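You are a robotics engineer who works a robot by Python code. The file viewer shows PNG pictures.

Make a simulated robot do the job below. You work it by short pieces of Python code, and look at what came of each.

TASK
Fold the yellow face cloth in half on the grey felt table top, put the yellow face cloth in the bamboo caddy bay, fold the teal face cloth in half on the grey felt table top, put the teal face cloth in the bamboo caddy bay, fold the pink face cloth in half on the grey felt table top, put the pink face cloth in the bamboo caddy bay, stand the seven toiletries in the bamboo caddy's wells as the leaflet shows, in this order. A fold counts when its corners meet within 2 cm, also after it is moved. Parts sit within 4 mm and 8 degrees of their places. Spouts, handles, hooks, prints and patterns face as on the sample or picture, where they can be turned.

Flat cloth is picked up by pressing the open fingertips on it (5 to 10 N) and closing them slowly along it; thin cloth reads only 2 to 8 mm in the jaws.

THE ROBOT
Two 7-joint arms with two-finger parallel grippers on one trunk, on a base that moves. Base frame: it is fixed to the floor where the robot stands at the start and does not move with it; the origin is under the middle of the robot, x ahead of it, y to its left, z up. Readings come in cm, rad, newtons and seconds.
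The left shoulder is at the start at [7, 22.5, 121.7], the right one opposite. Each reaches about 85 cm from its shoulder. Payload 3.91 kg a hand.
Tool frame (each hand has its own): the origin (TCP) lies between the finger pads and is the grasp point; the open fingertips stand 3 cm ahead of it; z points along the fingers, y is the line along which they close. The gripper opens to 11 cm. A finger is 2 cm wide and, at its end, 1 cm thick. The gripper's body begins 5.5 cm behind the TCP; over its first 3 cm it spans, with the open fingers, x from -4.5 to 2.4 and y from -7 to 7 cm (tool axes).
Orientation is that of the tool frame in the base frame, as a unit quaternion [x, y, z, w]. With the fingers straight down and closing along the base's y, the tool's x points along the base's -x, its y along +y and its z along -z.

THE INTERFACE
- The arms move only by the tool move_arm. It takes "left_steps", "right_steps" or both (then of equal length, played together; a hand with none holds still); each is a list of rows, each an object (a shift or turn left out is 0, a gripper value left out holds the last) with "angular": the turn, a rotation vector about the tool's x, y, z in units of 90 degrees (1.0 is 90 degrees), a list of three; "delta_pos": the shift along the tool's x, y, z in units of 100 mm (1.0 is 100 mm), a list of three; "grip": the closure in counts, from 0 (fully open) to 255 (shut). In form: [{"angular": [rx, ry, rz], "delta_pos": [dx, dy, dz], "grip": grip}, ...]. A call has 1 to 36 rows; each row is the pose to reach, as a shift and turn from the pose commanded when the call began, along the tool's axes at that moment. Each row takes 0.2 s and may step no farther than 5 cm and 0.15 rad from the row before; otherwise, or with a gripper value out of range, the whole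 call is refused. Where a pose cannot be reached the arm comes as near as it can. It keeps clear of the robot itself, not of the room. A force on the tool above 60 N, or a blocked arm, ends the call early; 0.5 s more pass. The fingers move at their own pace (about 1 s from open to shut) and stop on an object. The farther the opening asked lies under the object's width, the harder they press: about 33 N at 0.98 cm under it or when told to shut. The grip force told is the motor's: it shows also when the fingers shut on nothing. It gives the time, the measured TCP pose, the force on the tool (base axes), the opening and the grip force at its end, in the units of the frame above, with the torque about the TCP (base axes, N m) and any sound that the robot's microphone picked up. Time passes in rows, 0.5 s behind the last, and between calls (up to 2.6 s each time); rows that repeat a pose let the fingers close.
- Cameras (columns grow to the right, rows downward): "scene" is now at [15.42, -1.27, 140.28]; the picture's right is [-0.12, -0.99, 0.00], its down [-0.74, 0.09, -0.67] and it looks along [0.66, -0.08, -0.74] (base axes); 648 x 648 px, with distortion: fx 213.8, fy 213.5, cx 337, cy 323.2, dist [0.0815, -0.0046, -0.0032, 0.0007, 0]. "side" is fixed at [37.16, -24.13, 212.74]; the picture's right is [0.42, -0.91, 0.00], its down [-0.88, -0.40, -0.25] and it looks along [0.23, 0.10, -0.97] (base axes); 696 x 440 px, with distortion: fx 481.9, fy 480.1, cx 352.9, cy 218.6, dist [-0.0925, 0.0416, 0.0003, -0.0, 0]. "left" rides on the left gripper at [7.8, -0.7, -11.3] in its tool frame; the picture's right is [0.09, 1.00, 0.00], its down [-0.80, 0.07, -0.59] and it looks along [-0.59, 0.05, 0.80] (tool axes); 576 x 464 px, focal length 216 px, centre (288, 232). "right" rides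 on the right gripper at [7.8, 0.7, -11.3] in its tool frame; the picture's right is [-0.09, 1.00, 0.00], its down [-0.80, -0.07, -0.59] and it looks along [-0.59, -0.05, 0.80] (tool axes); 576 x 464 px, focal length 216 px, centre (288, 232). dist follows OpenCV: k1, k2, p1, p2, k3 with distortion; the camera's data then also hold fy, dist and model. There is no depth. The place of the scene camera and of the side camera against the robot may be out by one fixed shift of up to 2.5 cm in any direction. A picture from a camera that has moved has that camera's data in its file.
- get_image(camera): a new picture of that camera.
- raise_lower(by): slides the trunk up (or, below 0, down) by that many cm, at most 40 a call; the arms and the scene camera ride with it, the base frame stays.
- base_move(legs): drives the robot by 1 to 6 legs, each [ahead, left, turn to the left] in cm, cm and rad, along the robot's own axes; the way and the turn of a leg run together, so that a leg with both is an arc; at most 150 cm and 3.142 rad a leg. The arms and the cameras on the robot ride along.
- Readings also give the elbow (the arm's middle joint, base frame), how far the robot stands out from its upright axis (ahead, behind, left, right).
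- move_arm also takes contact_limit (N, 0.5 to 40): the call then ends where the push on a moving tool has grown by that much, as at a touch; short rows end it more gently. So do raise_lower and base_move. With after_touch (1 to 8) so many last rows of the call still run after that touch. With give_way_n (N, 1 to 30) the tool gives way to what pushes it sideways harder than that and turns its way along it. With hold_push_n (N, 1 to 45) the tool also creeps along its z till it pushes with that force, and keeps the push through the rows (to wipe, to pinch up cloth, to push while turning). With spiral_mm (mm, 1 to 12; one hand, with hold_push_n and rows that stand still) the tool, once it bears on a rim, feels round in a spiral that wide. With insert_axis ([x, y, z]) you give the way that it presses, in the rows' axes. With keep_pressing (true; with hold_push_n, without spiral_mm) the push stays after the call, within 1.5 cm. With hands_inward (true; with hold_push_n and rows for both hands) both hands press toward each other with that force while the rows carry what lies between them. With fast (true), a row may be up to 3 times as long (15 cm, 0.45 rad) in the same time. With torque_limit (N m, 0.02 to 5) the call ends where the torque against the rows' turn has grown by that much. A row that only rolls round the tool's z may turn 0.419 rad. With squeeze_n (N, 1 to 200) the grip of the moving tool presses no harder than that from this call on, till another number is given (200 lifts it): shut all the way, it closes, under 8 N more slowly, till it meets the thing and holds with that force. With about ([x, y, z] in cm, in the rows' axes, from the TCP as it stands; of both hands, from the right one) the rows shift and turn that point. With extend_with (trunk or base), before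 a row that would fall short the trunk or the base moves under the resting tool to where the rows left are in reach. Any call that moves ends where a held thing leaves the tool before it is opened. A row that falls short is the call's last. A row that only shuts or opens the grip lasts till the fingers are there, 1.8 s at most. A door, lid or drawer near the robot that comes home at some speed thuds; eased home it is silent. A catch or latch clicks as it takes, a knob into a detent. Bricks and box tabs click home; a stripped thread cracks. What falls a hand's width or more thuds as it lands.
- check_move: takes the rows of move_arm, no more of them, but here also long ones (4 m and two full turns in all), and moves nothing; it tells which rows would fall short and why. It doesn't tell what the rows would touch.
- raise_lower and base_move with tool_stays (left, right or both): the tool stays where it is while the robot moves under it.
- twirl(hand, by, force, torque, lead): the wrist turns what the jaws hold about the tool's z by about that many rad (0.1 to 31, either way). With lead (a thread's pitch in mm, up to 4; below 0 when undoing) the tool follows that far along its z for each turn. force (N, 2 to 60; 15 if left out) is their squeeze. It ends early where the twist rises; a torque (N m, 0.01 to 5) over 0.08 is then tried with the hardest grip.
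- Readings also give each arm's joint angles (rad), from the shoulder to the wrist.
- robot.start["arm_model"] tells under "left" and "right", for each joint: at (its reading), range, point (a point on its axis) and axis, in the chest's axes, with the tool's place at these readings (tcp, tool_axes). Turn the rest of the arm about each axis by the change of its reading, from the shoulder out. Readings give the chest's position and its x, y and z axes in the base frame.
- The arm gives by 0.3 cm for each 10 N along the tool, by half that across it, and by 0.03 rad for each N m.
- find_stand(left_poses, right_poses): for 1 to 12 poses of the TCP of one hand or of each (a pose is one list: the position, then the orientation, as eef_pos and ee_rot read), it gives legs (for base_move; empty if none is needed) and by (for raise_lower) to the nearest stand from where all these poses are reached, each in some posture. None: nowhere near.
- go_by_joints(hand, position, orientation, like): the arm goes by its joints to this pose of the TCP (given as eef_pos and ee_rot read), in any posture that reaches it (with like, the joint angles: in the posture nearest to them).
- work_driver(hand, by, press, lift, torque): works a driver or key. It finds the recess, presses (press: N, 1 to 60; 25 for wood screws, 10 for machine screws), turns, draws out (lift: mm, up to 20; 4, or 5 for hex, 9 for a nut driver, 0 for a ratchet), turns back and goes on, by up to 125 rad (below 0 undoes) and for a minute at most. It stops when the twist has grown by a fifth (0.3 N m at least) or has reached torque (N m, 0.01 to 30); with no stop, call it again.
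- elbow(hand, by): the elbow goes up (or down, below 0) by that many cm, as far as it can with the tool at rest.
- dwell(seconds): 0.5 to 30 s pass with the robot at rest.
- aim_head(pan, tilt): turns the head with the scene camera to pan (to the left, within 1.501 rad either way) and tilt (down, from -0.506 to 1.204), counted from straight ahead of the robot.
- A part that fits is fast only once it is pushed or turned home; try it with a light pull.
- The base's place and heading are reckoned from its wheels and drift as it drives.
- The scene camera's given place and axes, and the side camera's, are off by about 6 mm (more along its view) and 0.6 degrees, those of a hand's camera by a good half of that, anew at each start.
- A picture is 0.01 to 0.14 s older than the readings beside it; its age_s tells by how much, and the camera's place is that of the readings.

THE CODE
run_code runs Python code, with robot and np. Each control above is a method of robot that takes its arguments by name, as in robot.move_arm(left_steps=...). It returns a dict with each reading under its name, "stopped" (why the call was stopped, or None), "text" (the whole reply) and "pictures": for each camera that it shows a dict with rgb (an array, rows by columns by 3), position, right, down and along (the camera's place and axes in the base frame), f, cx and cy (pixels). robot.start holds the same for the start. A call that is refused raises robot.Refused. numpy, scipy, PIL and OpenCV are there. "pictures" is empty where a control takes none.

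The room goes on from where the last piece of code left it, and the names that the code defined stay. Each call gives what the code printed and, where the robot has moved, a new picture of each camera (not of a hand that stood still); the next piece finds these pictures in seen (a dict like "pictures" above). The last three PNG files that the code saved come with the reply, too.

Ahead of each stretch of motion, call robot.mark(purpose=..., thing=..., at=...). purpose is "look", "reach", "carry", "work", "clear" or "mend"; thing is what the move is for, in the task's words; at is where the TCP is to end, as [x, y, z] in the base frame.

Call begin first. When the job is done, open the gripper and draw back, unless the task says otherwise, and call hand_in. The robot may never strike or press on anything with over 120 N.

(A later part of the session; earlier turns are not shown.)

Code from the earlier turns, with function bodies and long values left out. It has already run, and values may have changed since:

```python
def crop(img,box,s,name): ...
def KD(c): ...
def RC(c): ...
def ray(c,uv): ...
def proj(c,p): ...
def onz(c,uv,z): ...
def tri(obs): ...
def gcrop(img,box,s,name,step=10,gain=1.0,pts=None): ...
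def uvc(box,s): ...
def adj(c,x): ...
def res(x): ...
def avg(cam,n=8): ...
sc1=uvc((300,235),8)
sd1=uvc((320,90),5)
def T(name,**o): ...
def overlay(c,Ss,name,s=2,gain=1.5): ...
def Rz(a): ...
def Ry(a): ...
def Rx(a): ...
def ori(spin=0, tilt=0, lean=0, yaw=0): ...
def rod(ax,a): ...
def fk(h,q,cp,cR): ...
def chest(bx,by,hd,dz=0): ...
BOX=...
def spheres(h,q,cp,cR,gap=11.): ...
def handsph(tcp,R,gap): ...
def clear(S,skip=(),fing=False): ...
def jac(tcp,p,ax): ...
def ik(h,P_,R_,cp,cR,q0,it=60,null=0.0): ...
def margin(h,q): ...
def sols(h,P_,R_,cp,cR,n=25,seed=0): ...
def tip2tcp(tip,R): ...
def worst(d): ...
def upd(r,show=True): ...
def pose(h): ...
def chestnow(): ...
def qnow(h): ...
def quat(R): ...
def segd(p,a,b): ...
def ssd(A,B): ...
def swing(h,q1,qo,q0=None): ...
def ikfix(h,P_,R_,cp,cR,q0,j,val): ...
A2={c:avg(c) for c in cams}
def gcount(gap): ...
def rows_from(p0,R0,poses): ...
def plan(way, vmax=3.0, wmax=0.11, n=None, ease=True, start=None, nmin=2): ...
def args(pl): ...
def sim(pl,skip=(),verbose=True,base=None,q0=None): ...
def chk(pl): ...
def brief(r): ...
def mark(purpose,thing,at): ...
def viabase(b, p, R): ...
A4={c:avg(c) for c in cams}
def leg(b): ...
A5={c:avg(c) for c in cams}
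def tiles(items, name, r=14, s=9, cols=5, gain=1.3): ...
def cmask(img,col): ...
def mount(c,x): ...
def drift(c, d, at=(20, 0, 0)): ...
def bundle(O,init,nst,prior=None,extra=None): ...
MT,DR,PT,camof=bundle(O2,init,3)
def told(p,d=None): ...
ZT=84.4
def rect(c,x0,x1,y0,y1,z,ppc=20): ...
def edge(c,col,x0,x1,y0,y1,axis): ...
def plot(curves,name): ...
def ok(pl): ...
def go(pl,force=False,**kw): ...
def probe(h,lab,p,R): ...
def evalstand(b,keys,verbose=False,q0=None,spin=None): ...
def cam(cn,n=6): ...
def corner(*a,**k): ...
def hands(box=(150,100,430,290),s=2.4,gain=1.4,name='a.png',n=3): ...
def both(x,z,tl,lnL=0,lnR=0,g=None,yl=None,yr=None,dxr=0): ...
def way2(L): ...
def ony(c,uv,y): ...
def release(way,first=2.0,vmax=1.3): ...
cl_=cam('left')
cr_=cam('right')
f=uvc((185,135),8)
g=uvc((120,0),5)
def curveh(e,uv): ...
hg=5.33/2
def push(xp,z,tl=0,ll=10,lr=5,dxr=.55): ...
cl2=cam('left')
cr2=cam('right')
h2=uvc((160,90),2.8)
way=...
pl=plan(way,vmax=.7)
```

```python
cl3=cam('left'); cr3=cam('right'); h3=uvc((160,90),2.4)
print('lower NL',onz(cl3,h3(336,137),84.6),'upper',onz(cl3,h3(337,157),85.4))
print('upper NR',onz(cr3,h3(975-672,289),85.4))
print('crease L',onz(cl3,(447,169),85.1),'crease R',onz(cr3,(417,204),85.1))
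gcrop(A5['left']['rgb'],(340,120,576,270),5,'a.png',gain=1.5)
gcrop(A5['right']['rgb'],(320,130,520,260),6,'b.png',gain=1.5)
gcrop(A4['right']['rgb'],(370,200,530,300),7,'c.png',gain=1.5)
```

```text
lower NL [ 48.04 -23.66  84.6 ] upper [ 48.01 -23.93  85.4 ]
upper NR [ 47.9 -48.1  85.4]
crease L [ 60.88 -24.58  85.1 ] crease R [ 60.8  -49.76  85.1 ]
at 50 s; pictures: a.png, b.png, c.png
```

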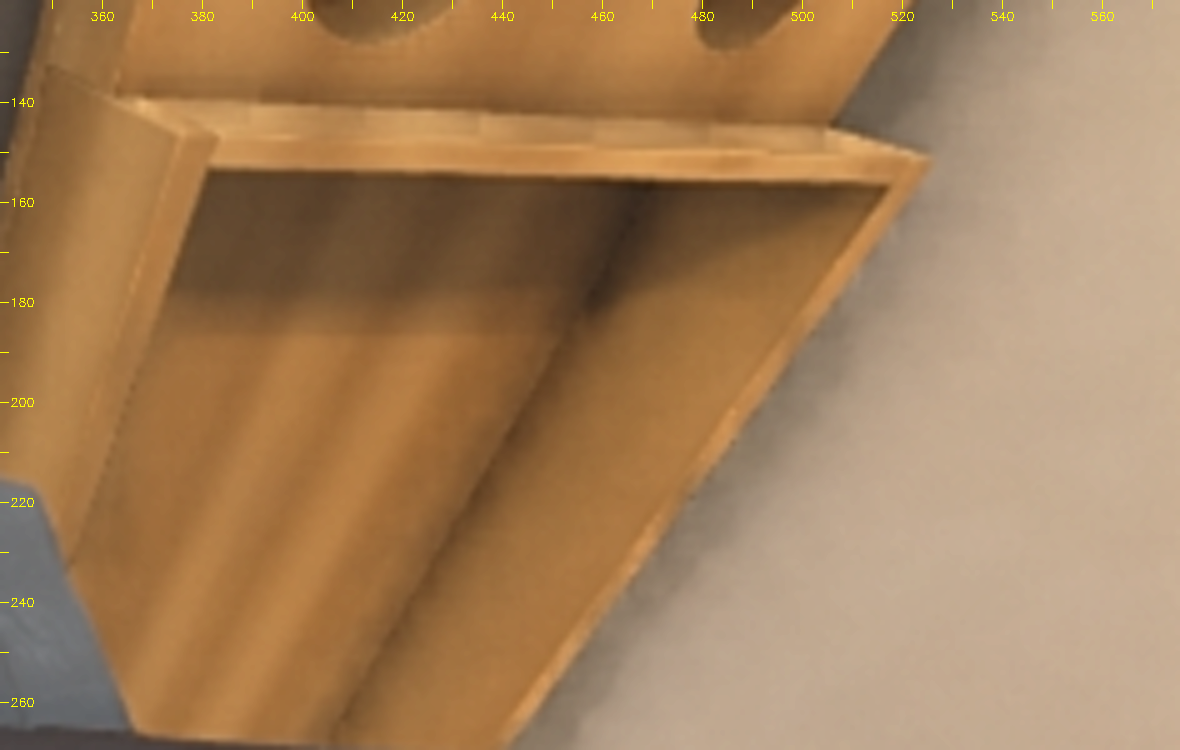

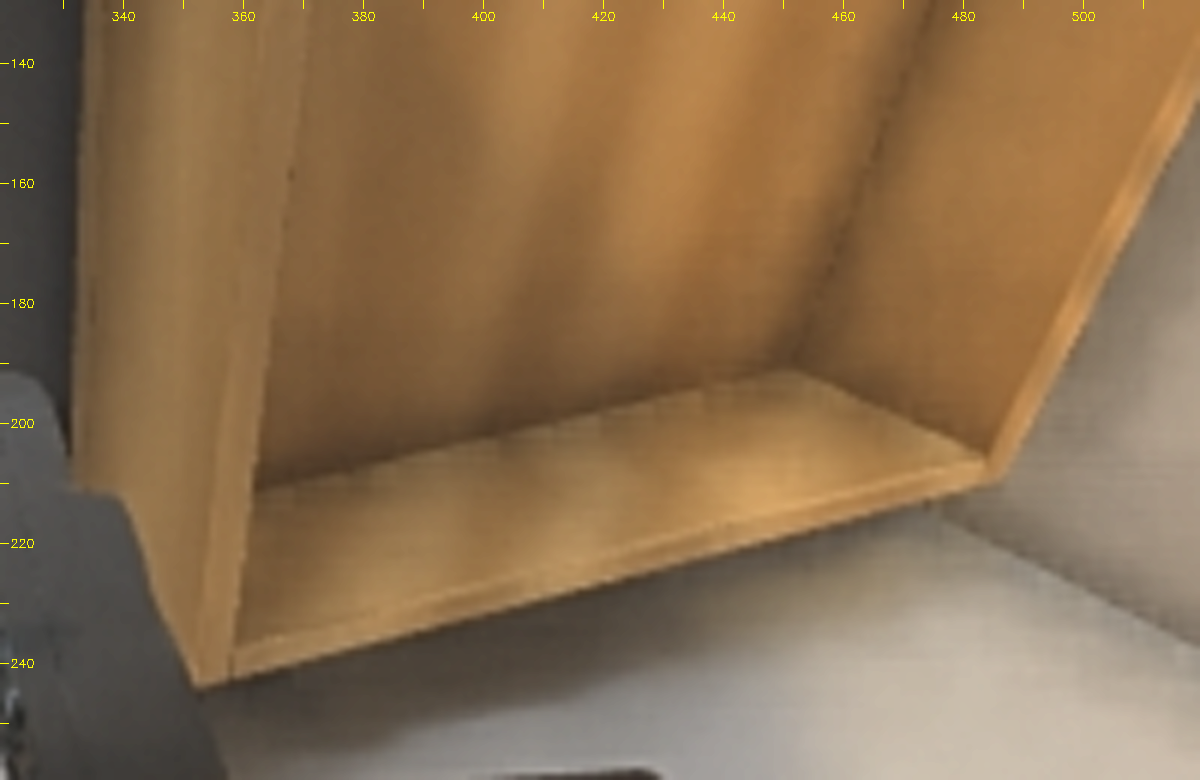

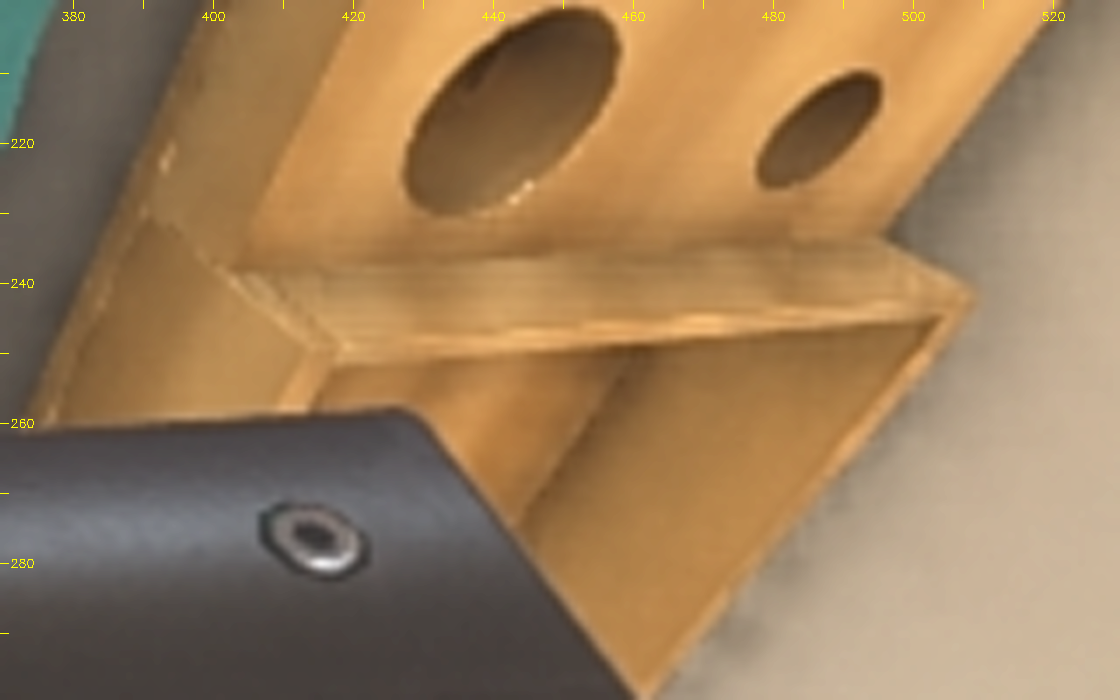

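```python
fa=uvc((340,120),5); fb=uvc((320,130),6); fc=uvc((370,200),7)
def TT(name,*o):
    p,e=tri([(camof(v,cn),uv) for v,cn,uv in o]); print(name,p,'told',told(p),e); return p
TT('inner NL',('5','left',fa(207,168)),('4','right',fc(331,368)),('0','side',sd1(465,541)))
TT('inner FL',('5','left',fa(890,185)),('4','right',fc(938,317)))
TT('outer FL',('5','left',fa(933,158)),('4','right',fc(977,297)))
TT('outer FR',('5','right',fb(998,481)),('0','side',sd1(1114,466)),('0','scene',sc1(1101,131)))
TT('outer NR',('5','right',fb(196,688)),('0','side',sd1(995,790)))
TT('floor FR',('5','right',fb(790,368)),('0','side',sd1(1060,500)),('0','scene',sc1(1066,216)))
for lab,x in(('inner NR',(236,650)),('inner FR',(985,457))): print(lab,told(onz(camof('5','right'),fb(*x),89.7)))
gcrop(A2['left']['rgb'],(420,210,520,310),8,'a.png',gain=1.3)
fr=uvc((430,160),5)
c3=camof('3','right')
for lab,x in(('plate low',(68,403)),('plate low2',(97,346)),('strut',(165,470))):
    o,d=ray(c3,fr(*x)); print(lab,o+d*(99.3-o[0])/d[0],o+d*(-35-o[1])/d[1])
```

```text
inner NL [ 76.73 -23.07  89.52] told [ 76.46 -22.79  89.52] [0.07, 0.05, 0.04]
inner FL [ 94.44 -22.99  89.71] told [ 94.18 -22.64  89.71] [0.09, 0.09]
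outer FL [ 94.89 -22.34  89.87] told [ 94.62 -21.98  89.87] [0.09, 0.09]
outer FR [ 95.46 -53.52  89.34] told [ 95.34 -53.16  89.34] [0.11, 0.06, 0.13]
outer NR [ 75.84 -53.5   89.49] told [ 75.72 -53.23  89.49] [0.02, 0.02]
floor FR [ 94.32 -52.53  84.89] told [ 94.19 -52.17  84.89] [0.07, 0.17, 0.16]
inner NR [ 76.34 -52.32  89.7 ]
inner FR [ 94.14 -52.16  89.7 ]
plate low [ 99.3  -38.75 113.57] [ 93.66 -35.   113.9 ]
plate low2 [ 99.3  -35.61 113.6 ] [ 98.28 -35.   113.66]
strut [ 99.3 -40.2 117.7] [ 91.83 -35.   117.51]
at 50 s; pictures: a.png
```

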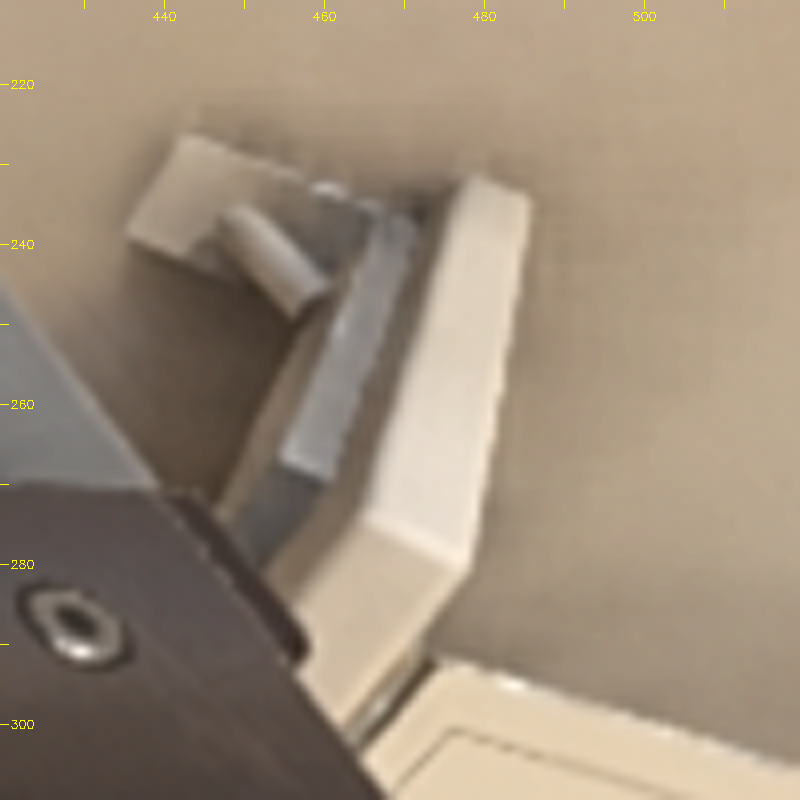

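```python
BOX.update({'bayN':([75.6,-53.3,ZT],[76.6,-21.9,89.7]),'bayF':([94.1,-53.3,ZT],[95.2,-21.9,89.7]),'bayL':([75.6,-22.9,ZT],[95.2,-21.9,89.7]),'bayR':([75.6,-53.3,ZT],[95.2,-52.2,89.7]),
'block':([75.5,-22.2,ZT],[95.4,0.9,87.6]),'brkR':([80,-39,116.8],[100,-35.3,118.5]),'brkL':([80,1.5,116.8],[100,5,118.5]),'plR':([95,-39,113],[100,-35.3,118]),'plL':([95,1.5,113],[100,5,118])})
YL,YR=-25.9,-47.4
way=way2([both(52,88.3,4,8,5,g=5.9),both(56.8,87.8,1,3,1,g=5.9),both(58.05,85.8,0,0,0,g=5.9)])
pl=plan(way,vmax=2); sim(pl)
mark('reach','yellow face cloth',way['right'][-1][0]); r=go(pl)
if r and not r['stopped']:
    still=[dict() for _ in range(8)]
    r=upd(robot.move_arm(left_steps=still,right_steps=still,hold_push_n=7),False); brief(r)
hands()
```

```text
left 9 rows; ik err 0.0 margin 0.24 q [-0.01  0.08 -0.81  1.81  0.28 -1.75 -0.72] [('table', 9.8), ('bayN', 11.9), ('bayL', 12.1), ('f:bayN', 12.7)]
right 9 rows; ik err 0.0 margin 0.23 q [-0.15 -0.01 -0.01  1.89 -0.06 -1.75  1.32] [('knob', 3.6), ('switch', 3.7), ('frame', 3.9), ('wallR', 5.3)]
arms apart 4.8
t 52.8 stopped: None
  left tcp [ 58.08 -25.92  88.89] tip [ 58.08 -25.95  85.89] F [ 0.5  0.1 -0.4] gap 5.93 gf 0.0 q [-0.01  0.09 -0.83  1.82  0.33 -1.75 -0.75] elb [41.2, 5.7, 103.5]
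  right tcp [ 58.11 -47.39  88.87] tip [ 58.11 -47.37  85.87] F [0.1 1.  0.8] gap 5.93 gf 0.1 q [-0.14 -0.06  0.06  1.9  -0.24 -1.75  1.43] elb [24.2, -35.8, 103.6]
  > left joints allow a turn about the tool's z of: [2.967, -0.175]
  > right joints allow a turn about the tool's z of: [2.443, -1.047]
t 54.6 stopped: None
  left tcp [ 58.1  -25.91  87.58] tip [ 58.09 -25.94  84.58] F [0.8 3.2 6.9] gap 5.93 gf 0.2 q [-0.02  0.08 -0.81  1.78  0.33 -1.71 -0.77] elb [40.7, 5.5, 103.5]
  right tcp [ 58.1  -47.35  87.49] tip [ 58.09 -47.34  84.49] F [-0.2  1.6  6.3] gap 5.93 gf 0.1 q [-0.14 -0.04  0.05  1.85 -0.23 -1.71  1.43] elb [24.0, -36.1, 103.6]
  > left joints allow a turn about the tool's z of: [3.142, -0.175]
  > right joints allow a turn about the tool's z of: [2.618, -1.222]
at 55 s; pictures: scene, right, left, side, a.png
```

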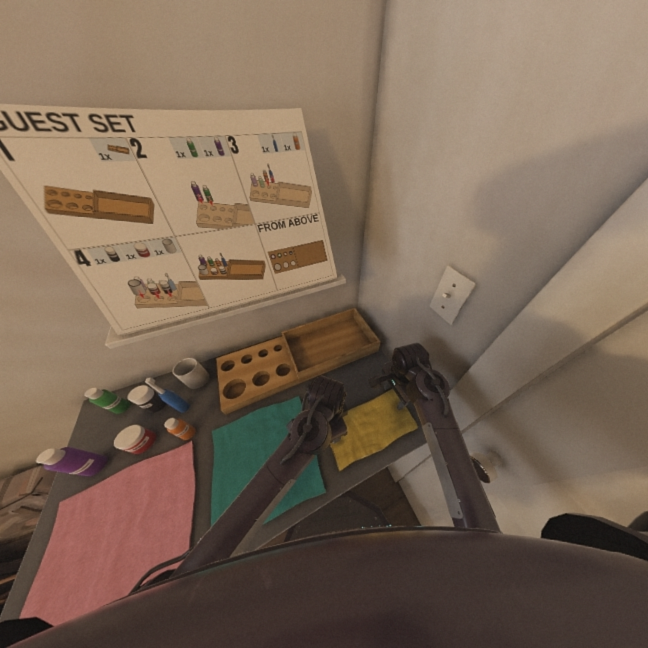

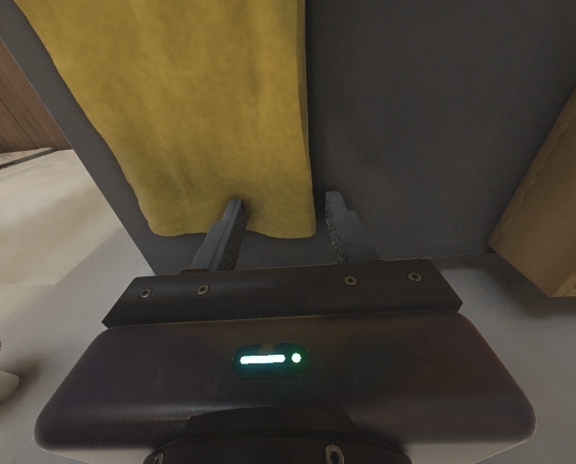

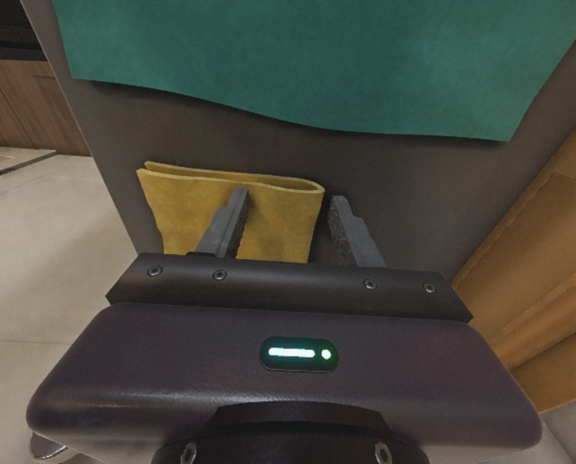

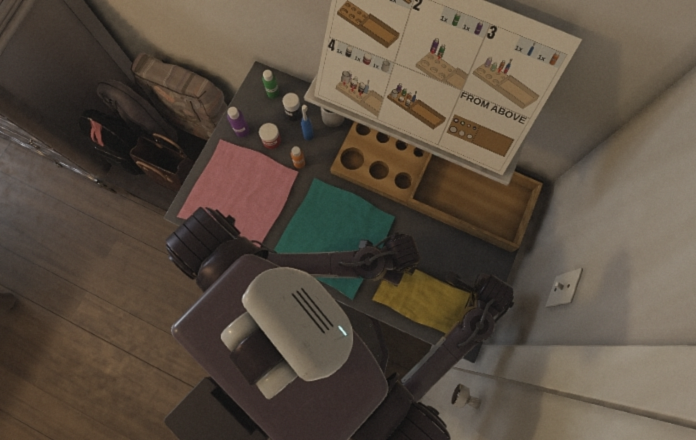

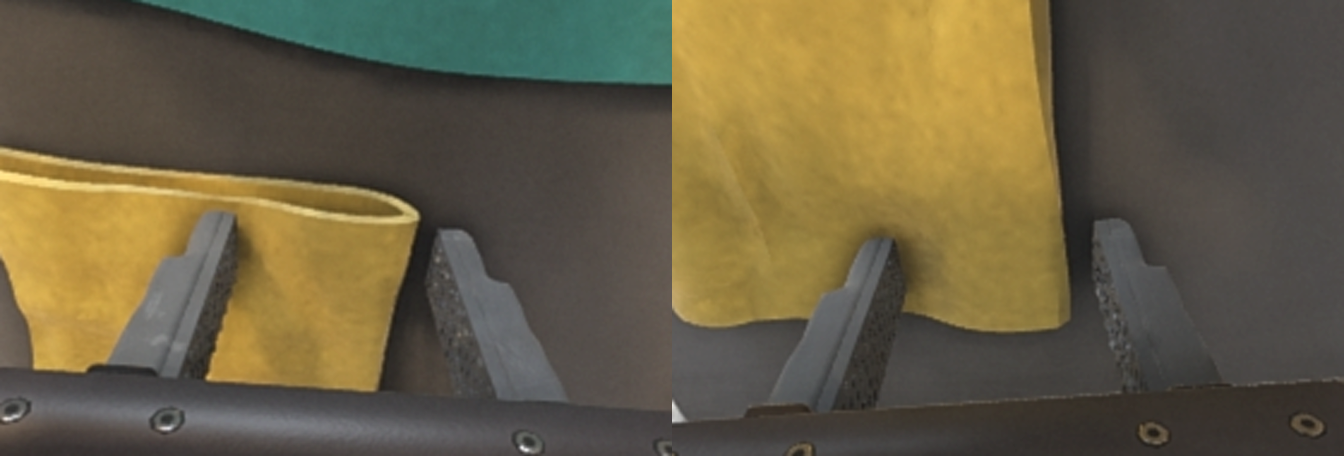

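```python
def pinch_rows(g0,stay=1.0,sgn=-1,n=None):
    gs=list(np.arange(g0-.5,1.3,-.5)); rows=[]; prev=g0
    for g_ in gs:
        rows.append(dict(grip=gcount(g_),delta_pos=[0,sgn*stay*(g0-prev)/2/10,0])); prev=g_
    rows.append(dict(grip=255,delta_pos=[0,sgn*stay*(g0-prev)/2/10,0]))
    rows+=[dict(grip=255,delta_pos=[0,sgn*stay*(g0-1.0)/2/10,0])]*3
    return rows
mark('reach','yellow face cloth',pose('right')[0]-[2.4,0,0])
rows=pinch_rows(5.93)
r=upd(robot.move_arm(left_steps=rows,right_steps=rows,hold_push_n=7),False); brief(r)
hands()
```

```text
t 58.3 stopped: None
  left tcp [ 55.71 -25.92  87.6 ] tip [ 55.72 -25.96  84.6 ] F [ 3.6 -0.6  5.8] gap 0.83 gf 14.1 q [-0.04  0.12 -0.88  1.83  0.34 -1.71 -0.7 ] elb [40.4, 6.7, 103.5]
  right tcp [ 55.84 -47.32  87.47] tip [ 55.86 -47.32  84.47] F [5.1 0.7 6.6] gap 0.86 gf 12.6 q [-0.23 -0.05  0.07  1.93 -0.23 -1.7   1.41] elb [21.8, -35.2, 103.9]
  > left joints allow a turn about the tool's z of: [3.142, -0.175]
  > right joints allow a turn about the tool's z of: [2.618, -1.222]
at 58 s; pictures: scene, right, left, side, a.png
```

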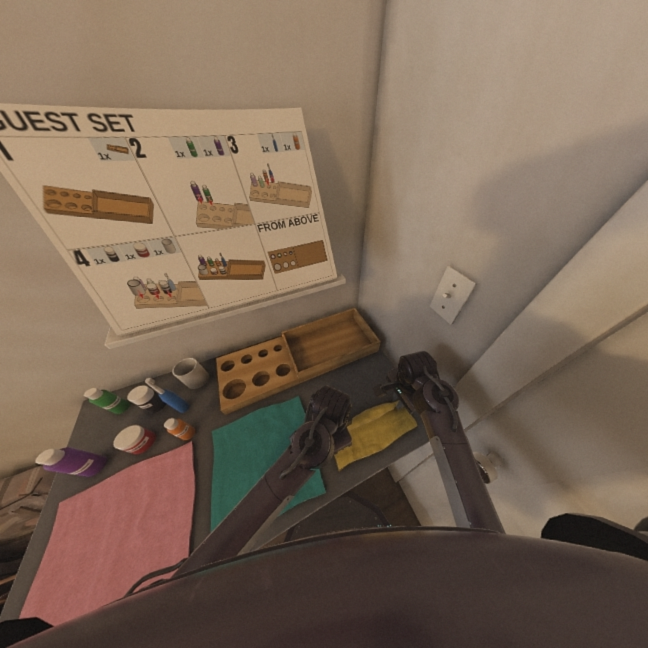

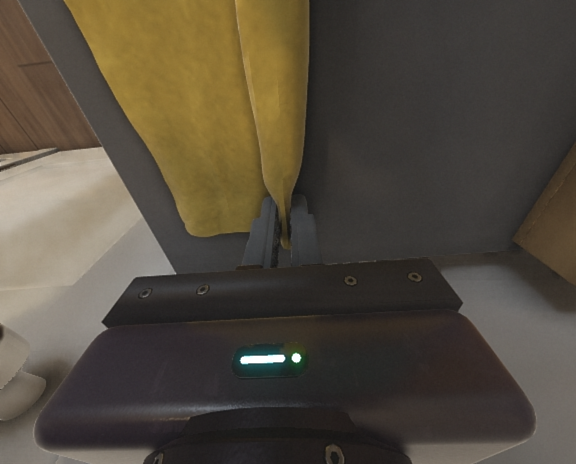

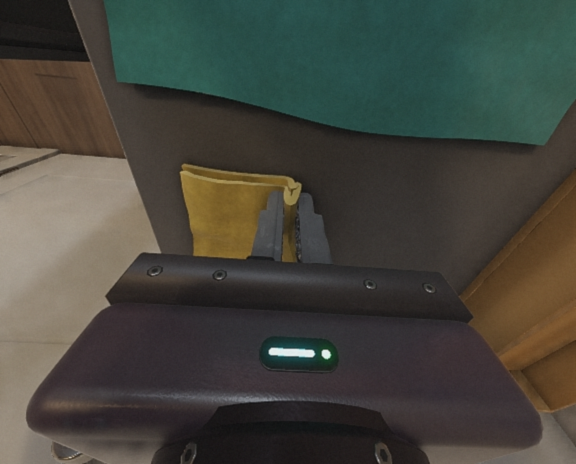

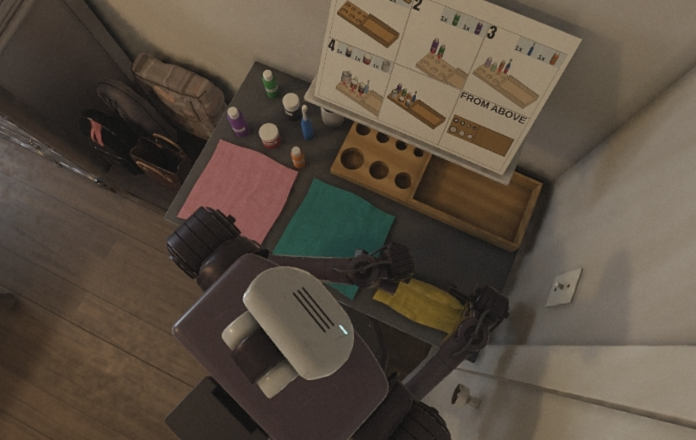

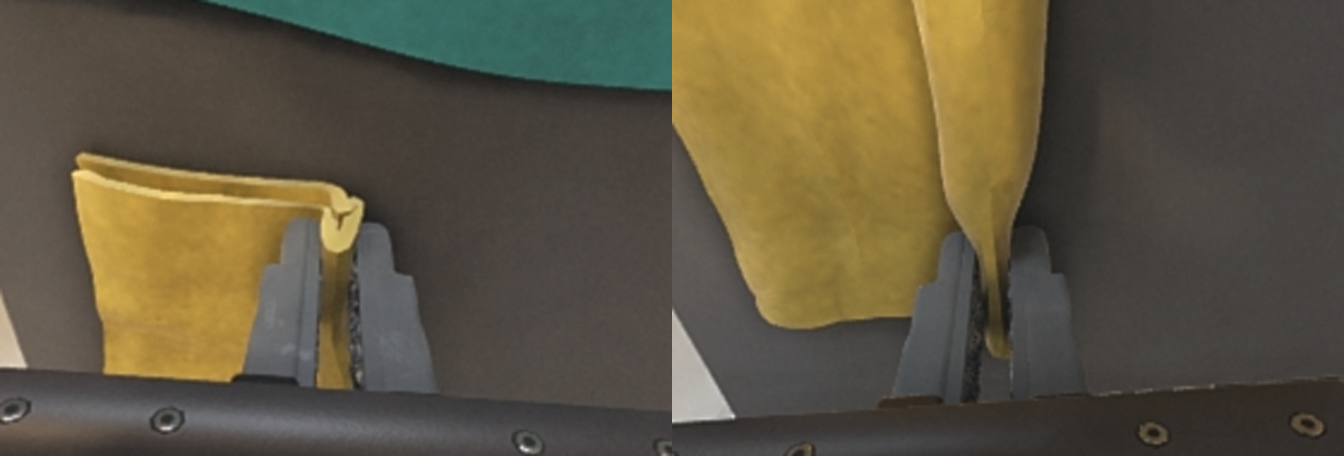

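```python
way=way2([both(55.8,87,3,3,2),both(57,91.5,14,11,6,yl=-26.0,yr=-47.5),both(61,96,27,15,9,yl=-26.3,yr=-47.8),both(66,98,36,15,11,yl=-26.7,yr=-48.2)])
pl=plan(way,vmax=1.6); sim(pl)
mark('carry','yellow face cloth',way['right'][-1][0]); r=go(pl)
hands(box=(160,90,440,260),s=2.4)
```

```text
left 13 rows; ik err 0.0 margin 0.29 q [ 0.61  0.53 -1.44  2.15  0.34 -1.6  -0.04] [('table', 9.0), ('f:bayN', 12.5), ('f:bayL', 12.9), ('bayN', 13.9)]
right 13 rows; ik err 0.0 margin 0.23 q [-0.27  0.06 -0.05  2.23 -0.12 -1.3   1.4 ] [('frame', 3.9), ('switch', 4.7), ('wallR', 5.5), ('f:frame', 7.7)]
arms apart 6.3
t 61.4 stopped: None
  left tcp [ 64.15 -26.16 100.  ] tip [ 65.9  -26.78  97.65] F [-2.3 -1.9 -2.5] gap 0.83 gf 14.0 q [ 0.61  0.53 -1.45  2.15  0.32 -1.59 -0.02] elb [58.8, 13.0, 111.8]
  right tcp [ 64.08 -47.79  99.98] tip [ 65.84 -48.25  97.59] F [-0.3  4.5  0. ] gap 0.83 gf 12.9 q [-0.28  0.08 -0.04  2.23 -0.19 -1.28  1.48] elb [19.1, -38.3, 104.2]
  > left joints allow a turn about the tool's z of: [4.014, -3.665]
  > right joints allow a turn about the tool's z of: [1.571, -6.283]
at 62 s; pictures: scene, right, left, side, a.png
```

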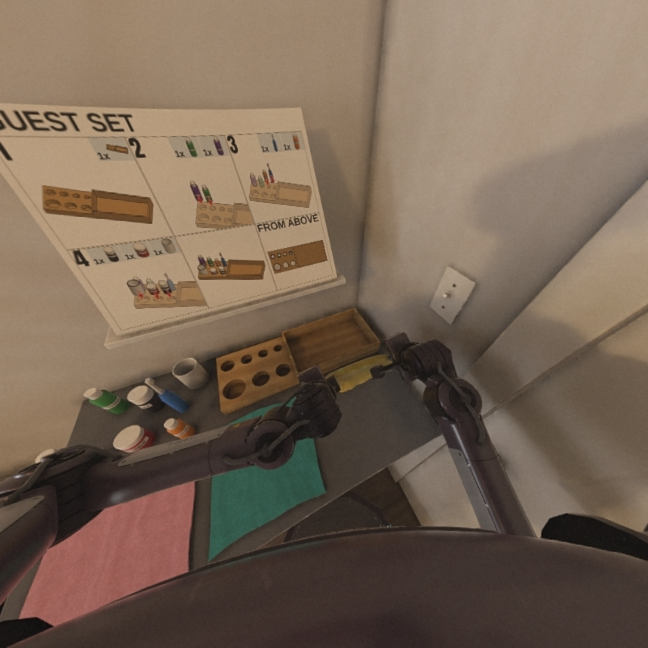

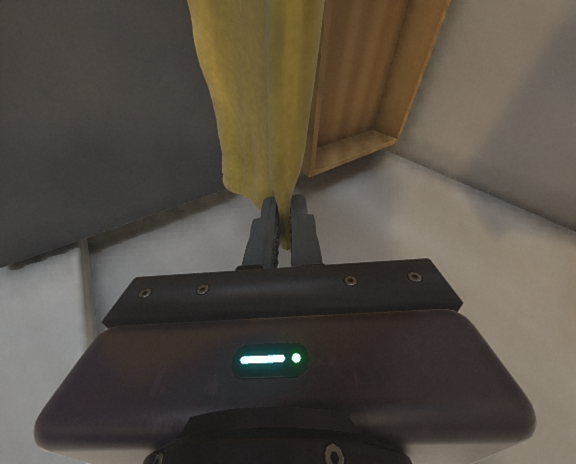

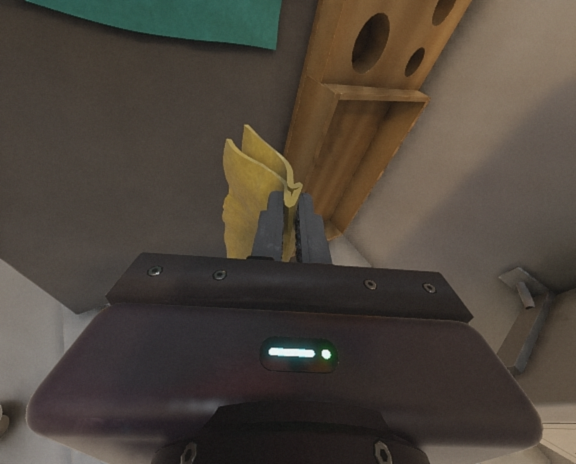

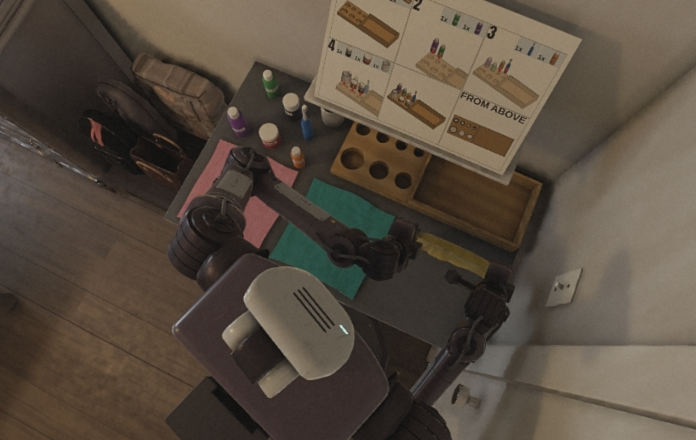

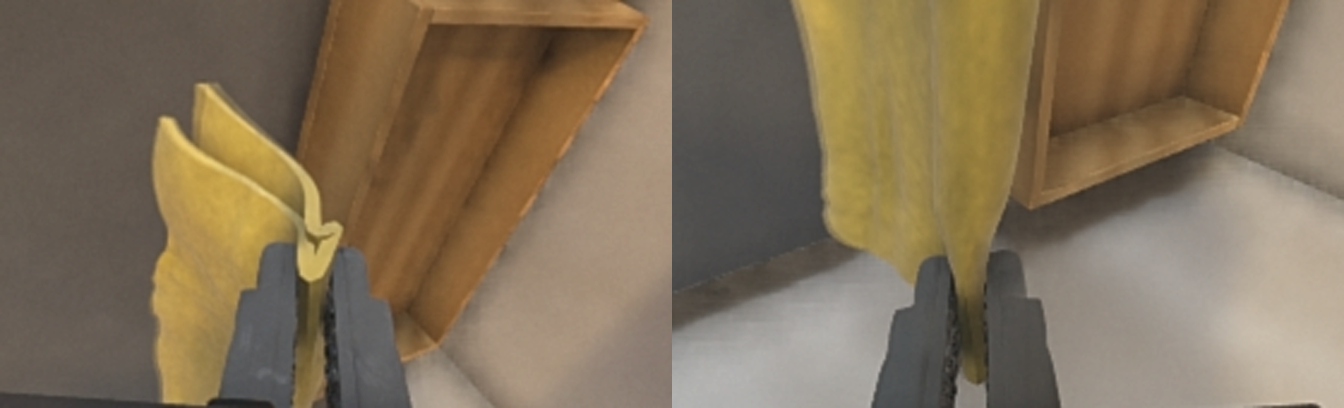

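```python
cl_=cam('left'); cr_=cam('right')
for lab,x in(('top corner',(163,119)),('low corner',(207,85)),('low mid',(305,180)),('top mid',(245,182)),('apex',(313,278)),('crease',(338,228))):
    print(lab,[ony(cl_,h3(*x),y).round(1) for y in(-24.2,-24.7,-25.2)])
print(pose('left')[0]+3*pose('left')[1][:,2])
gcrop(cl_['rgb'],(205,110,325,260),7,'a.png',gain=1.5)
gcrop(cam('side')['rgb'],(390,210,520,310),8,'b.png',gain=1.9)
```

```text
top corner [array([ 63.2, -24.2,  92.8]), array([ 63.5, -24.7,  91.9]), array([ 63.9, -25.2,  91. ])]
low corner [array([ 65.5, -24.2,  90.9]), array([ 66. , -24.7,  89.9]), array([ 66.6, -25.2,  88.9])]
low mid [array([ 65.8, -24.2,  96.5]), array([ 66.4, -24.7,  95.9]), array([ 66.9, -25.2,  95.2])]
top mid [array([ 64. , -24.2,  96.2]), array([ 64.4, -24.7,  95.6]), array([ 64.9, -25.2,  94.9])]
apex [array([ 63.7, -24.2, 100.1]), array([ 64.1, -24.7,  99.7]), array([ 64.5, -25.2,  99.3])]
crease [array([ 65.4, -24.2,  98.7]), array([ 66. , -24.7,  98.2]), array([ 66.5, -25.2,  97.7])]
[ 65.9  -26.78  97.65]
at 62 s; pictures: a.png, b.png
```

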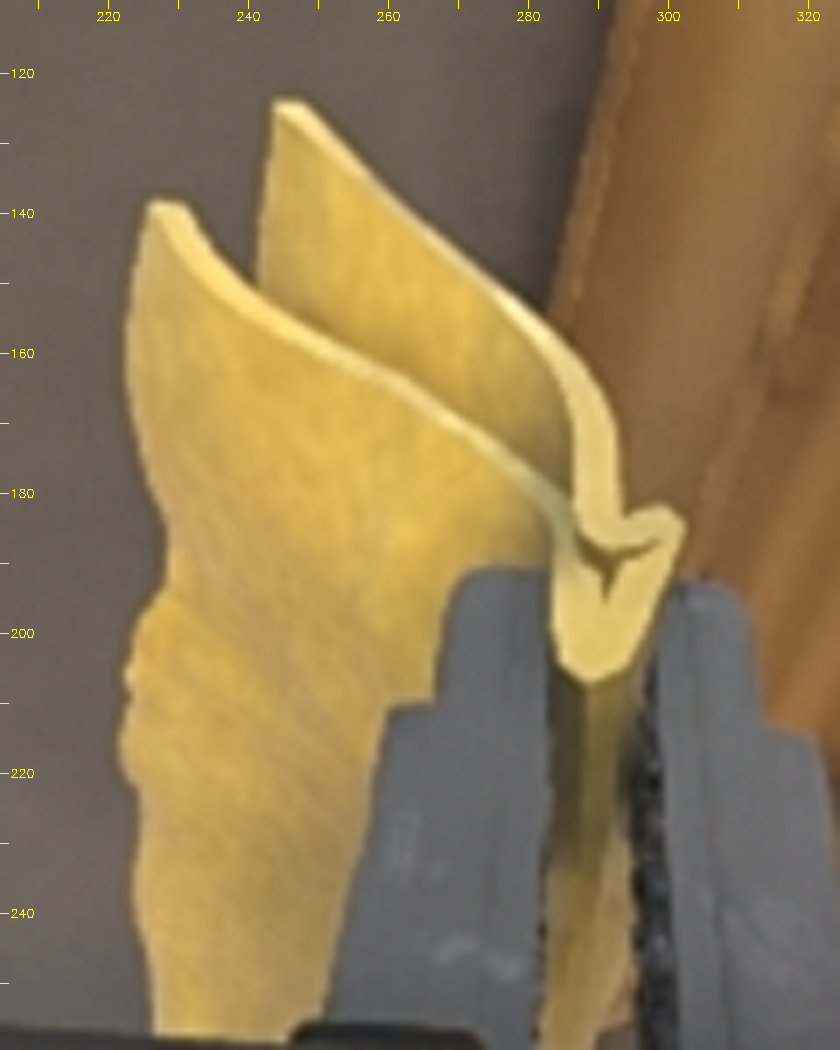

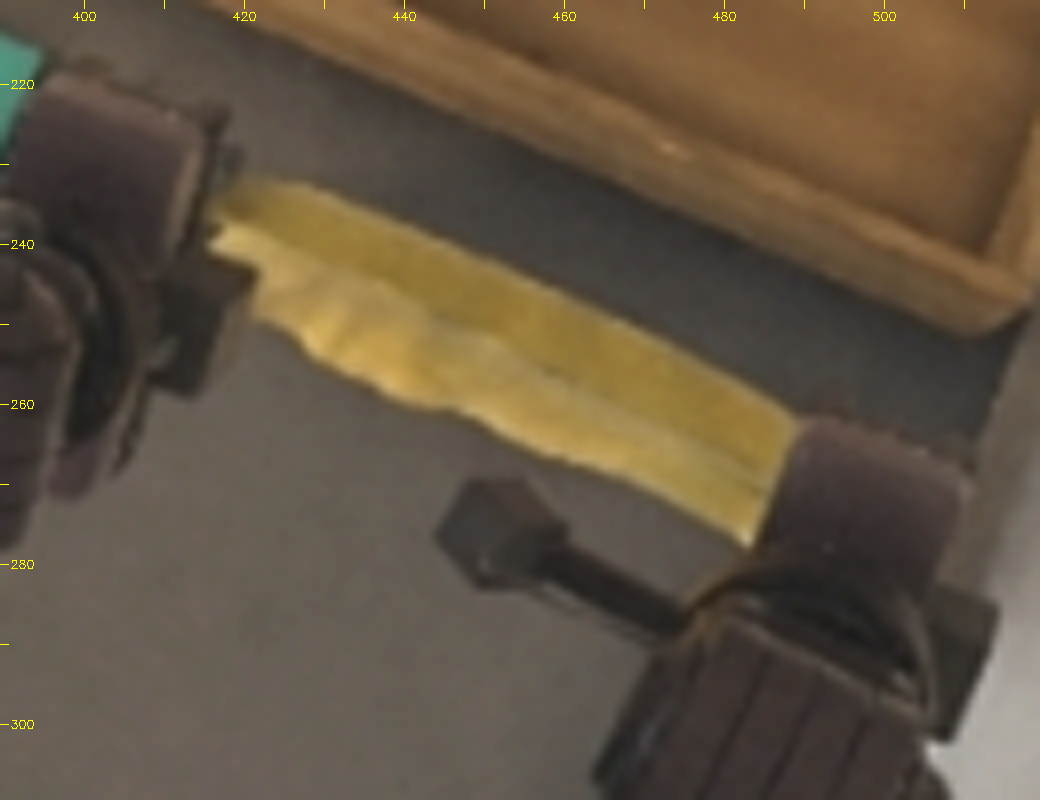

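```python
YL,YR=-26.8,-48.3
way=way2([both(72.5,100,43,14,12),both(78.5,100.2,46,12,12),both(80.2,97.3,42,11,11),both(80.1,93.6,37,10,10)])
pl=plan(way,vmax=2.0); q1=sim(pl)
wayb=way2([both(82.4,90.4,32,9,9),both(85.2,87.9,27,8,8),both(87.9,86.3,23,7,7)])
st2={h:way[h][-1][:2] for h in way}; plb=plan(wayb,vmax=1.3,start=st2); sim(plb,q0=q1)
print(ok({h:(pl[h][0],pl[h][1],pl[h][2]+plb[h][2]) for h in pl}))
```

```text
left 12 rows; ik err 0.0 margin 0.37 q [ 0.41  0.38 -0.96  1.77  0.13 -1.36 -0.34] [('f:bayN', 3.9), ('f:bayL', 4.8), ('shelf', 4.8), ('leaf1', 6.9)]
right 12 rows; ik err 0.0 margin 0.3 q [ 0.15  0.09 -0.2   1.69 -0.08 -1.16  1.51] [('f:bayN', 3.9), ('switch', 4.8), ('f:bayR', 4.8), ('wallR', 5.5)]
arms apart 5.9
left 11 rows; ik err 0.0 margin 0.46 q [ 0.46  0.06 -0.51  1.23 -0.19 -1.23 -0.54] [('bayN', 2.3), ('f:bayL', 2.4), ('bayL', 2.4), ('f:bayN', 3.2)]
right 11 rows; ik err 0.0 margin 0.4 q [ 0.6  -0.   -0.26  0.95 -0.13 -1.12  1.61] [('bayN', 2.3), ('bayR', 2.8), ('f:bayR', 3.1), ('f:bayN', 3.2)]
arms apart 6.0
(True, 'every row is in reach')
at 62 s; pictures: scene, side
```

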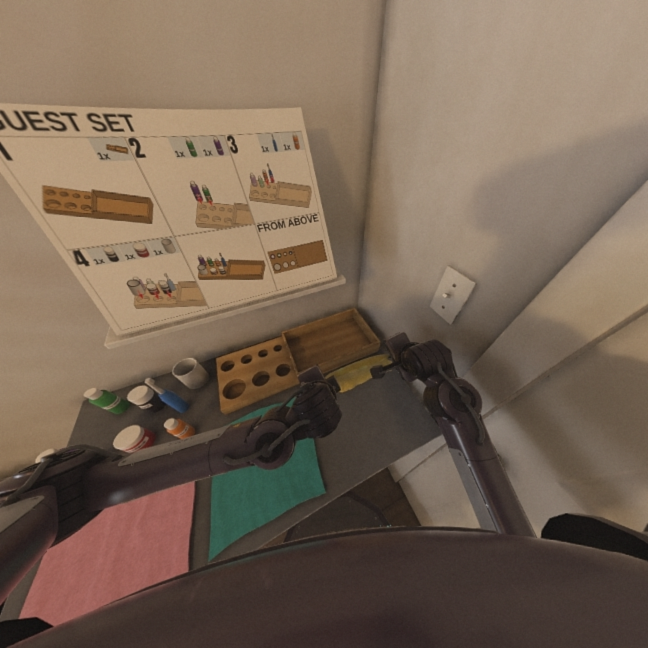

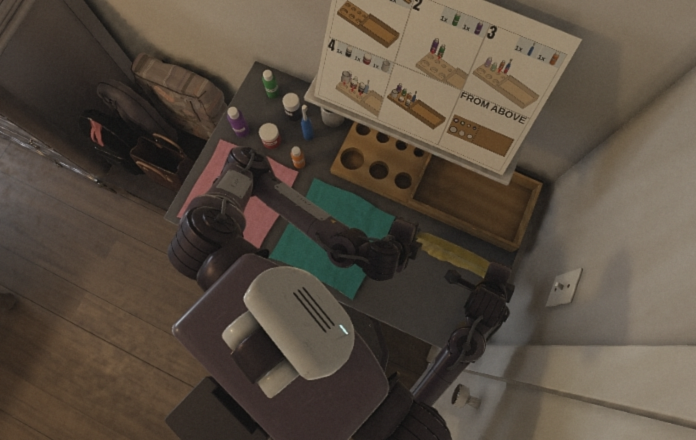

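```python
mark('carry','yellow face cloth',wayb['right'][-1][0]); r=go(pl)
hands(box=(160,70,440,260),s=2.4)
```

```text
t 64.9 stopped: None
  left tcp [ 78.26 -26.37  95.95] tip [ 80.07 -26.76  93.59] F [-3.  -0.6 -1.6] gap 0.81 gf 13.5 q [ 0.43  0.39 -0.98  1.77  0.11 -1.37 -0.3 ] elb [54.9, 10.3, 108.1]
  right tcp [ 78.34 -47.89  95.94] tip [ 80.14 -48.31  93.58] F [0.5 2.5 0.3] gap 0.83 gf 12.5 q [ 0.15  0.11 -0.21  1.69 -0.1  -1.16  1.54] elb [31.3, -42.6, 104.3]
  > left joints allow a turn about the tool's z of: [5.061, -2.618]
  > right joints allow a turn about the tool's z of: [0.873, -6.283]
at 66 s; pictures: scene, right, left, side, a.png
```

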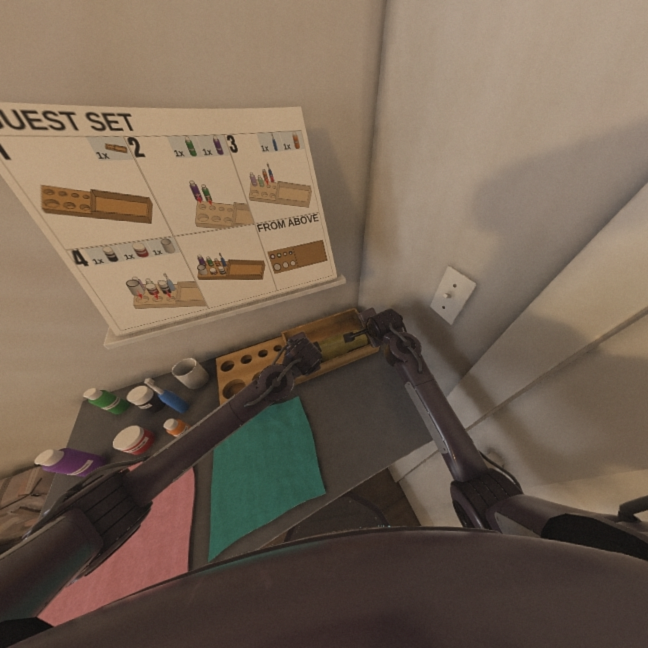

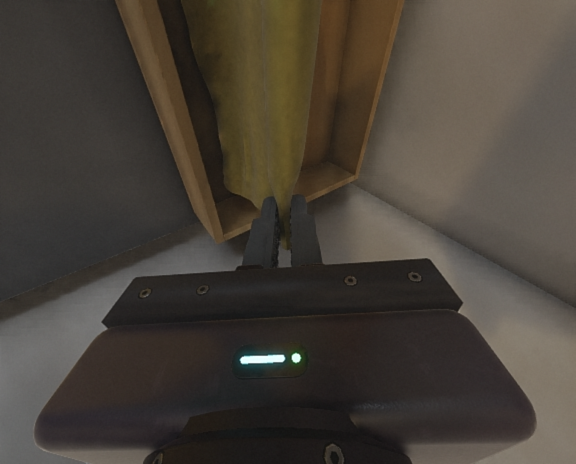

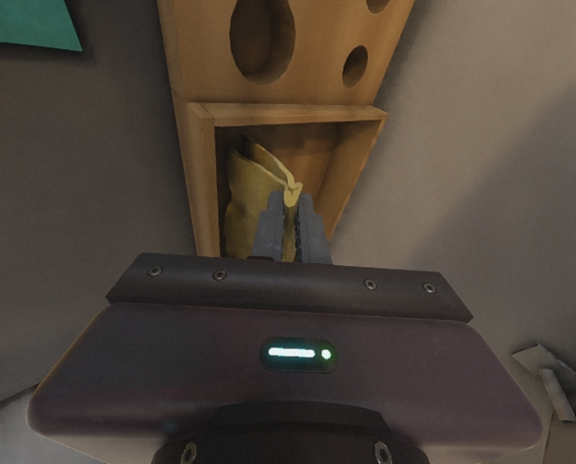

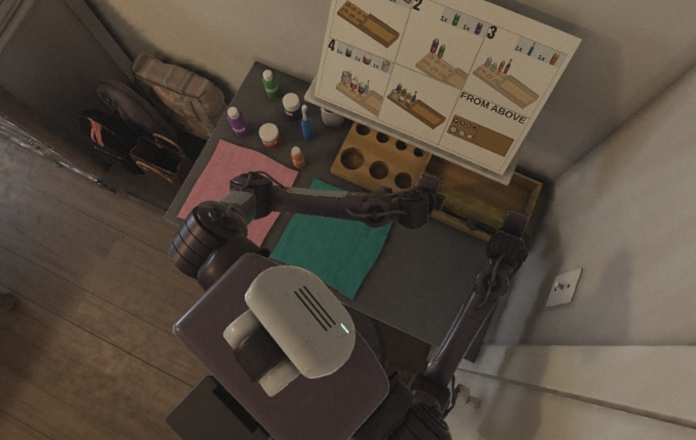

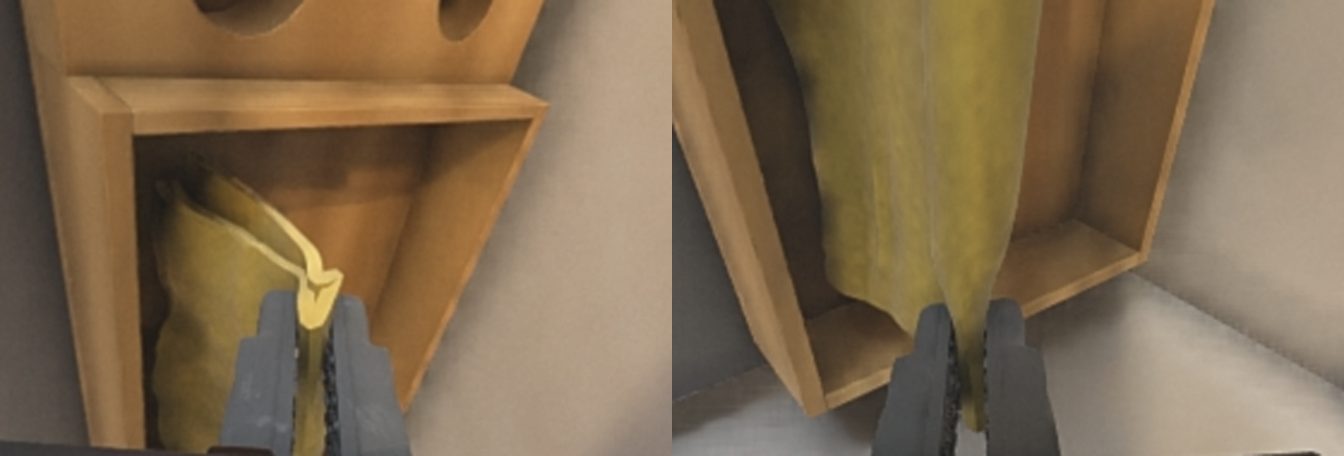

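```python
pl=plan(wayb,vmax=1.2); sim(pl)
mark('carry','yellow face cloth',wayb['right'][-1][0]); r=go(pl)
hands(box=(130,90,410,280),s=2.4,gain=1.8)
```

```text
left 12 rows; ik err 0.0 margin 0.47 q [ 0.45  0.07 -0.52  1.25 -0.21 -1.25 -0.52] [('bayN', 2.3), ('f:bayL', 2.4), ('bayL', 2.4), ('f:bayN', 3.2)]
right 12 rows; ik err 0.0 margin 0.41 q [ 0.58  0.   -0.26  0.99 -0.14 -1.14  1.62] [('bayN', 2.3), ('bayR', 2.8), ('f:bayR', 3.1), ('f:bayN', 3.2)]
arms apart 6.0
t 68.8 stopped: None
  left tcp [ 86.78 -26.48  89.09] tip [ 87.95 -26.82  86.35] F [-1.8  0.6 -1.3] gap 0.81 gf 13.4 q [ 0.44  0.07 -0.52  1.26 -0.18 -1.24 -0.55] elb [53.8, 1.5, 107.2]
  right tcp [ 86.7  -47.97  89.02] tip [ 87.88 -48.3   86.28] F [-0.9  1.6 -0.4] gap 0.83 gf 12.4 q [ 0.56 -0.02 -0.23  1.   -0.06 -1.14  1.52] elb [43.0, -42.3, 109.2]
  > left joints allow a turn about the tool's z of: [4.712, -1.396]
  > right joints allow a turn about the tool's z of: [1.047, -6.283]
at 69 s; pictures: scene, right, left, side, a.png
```

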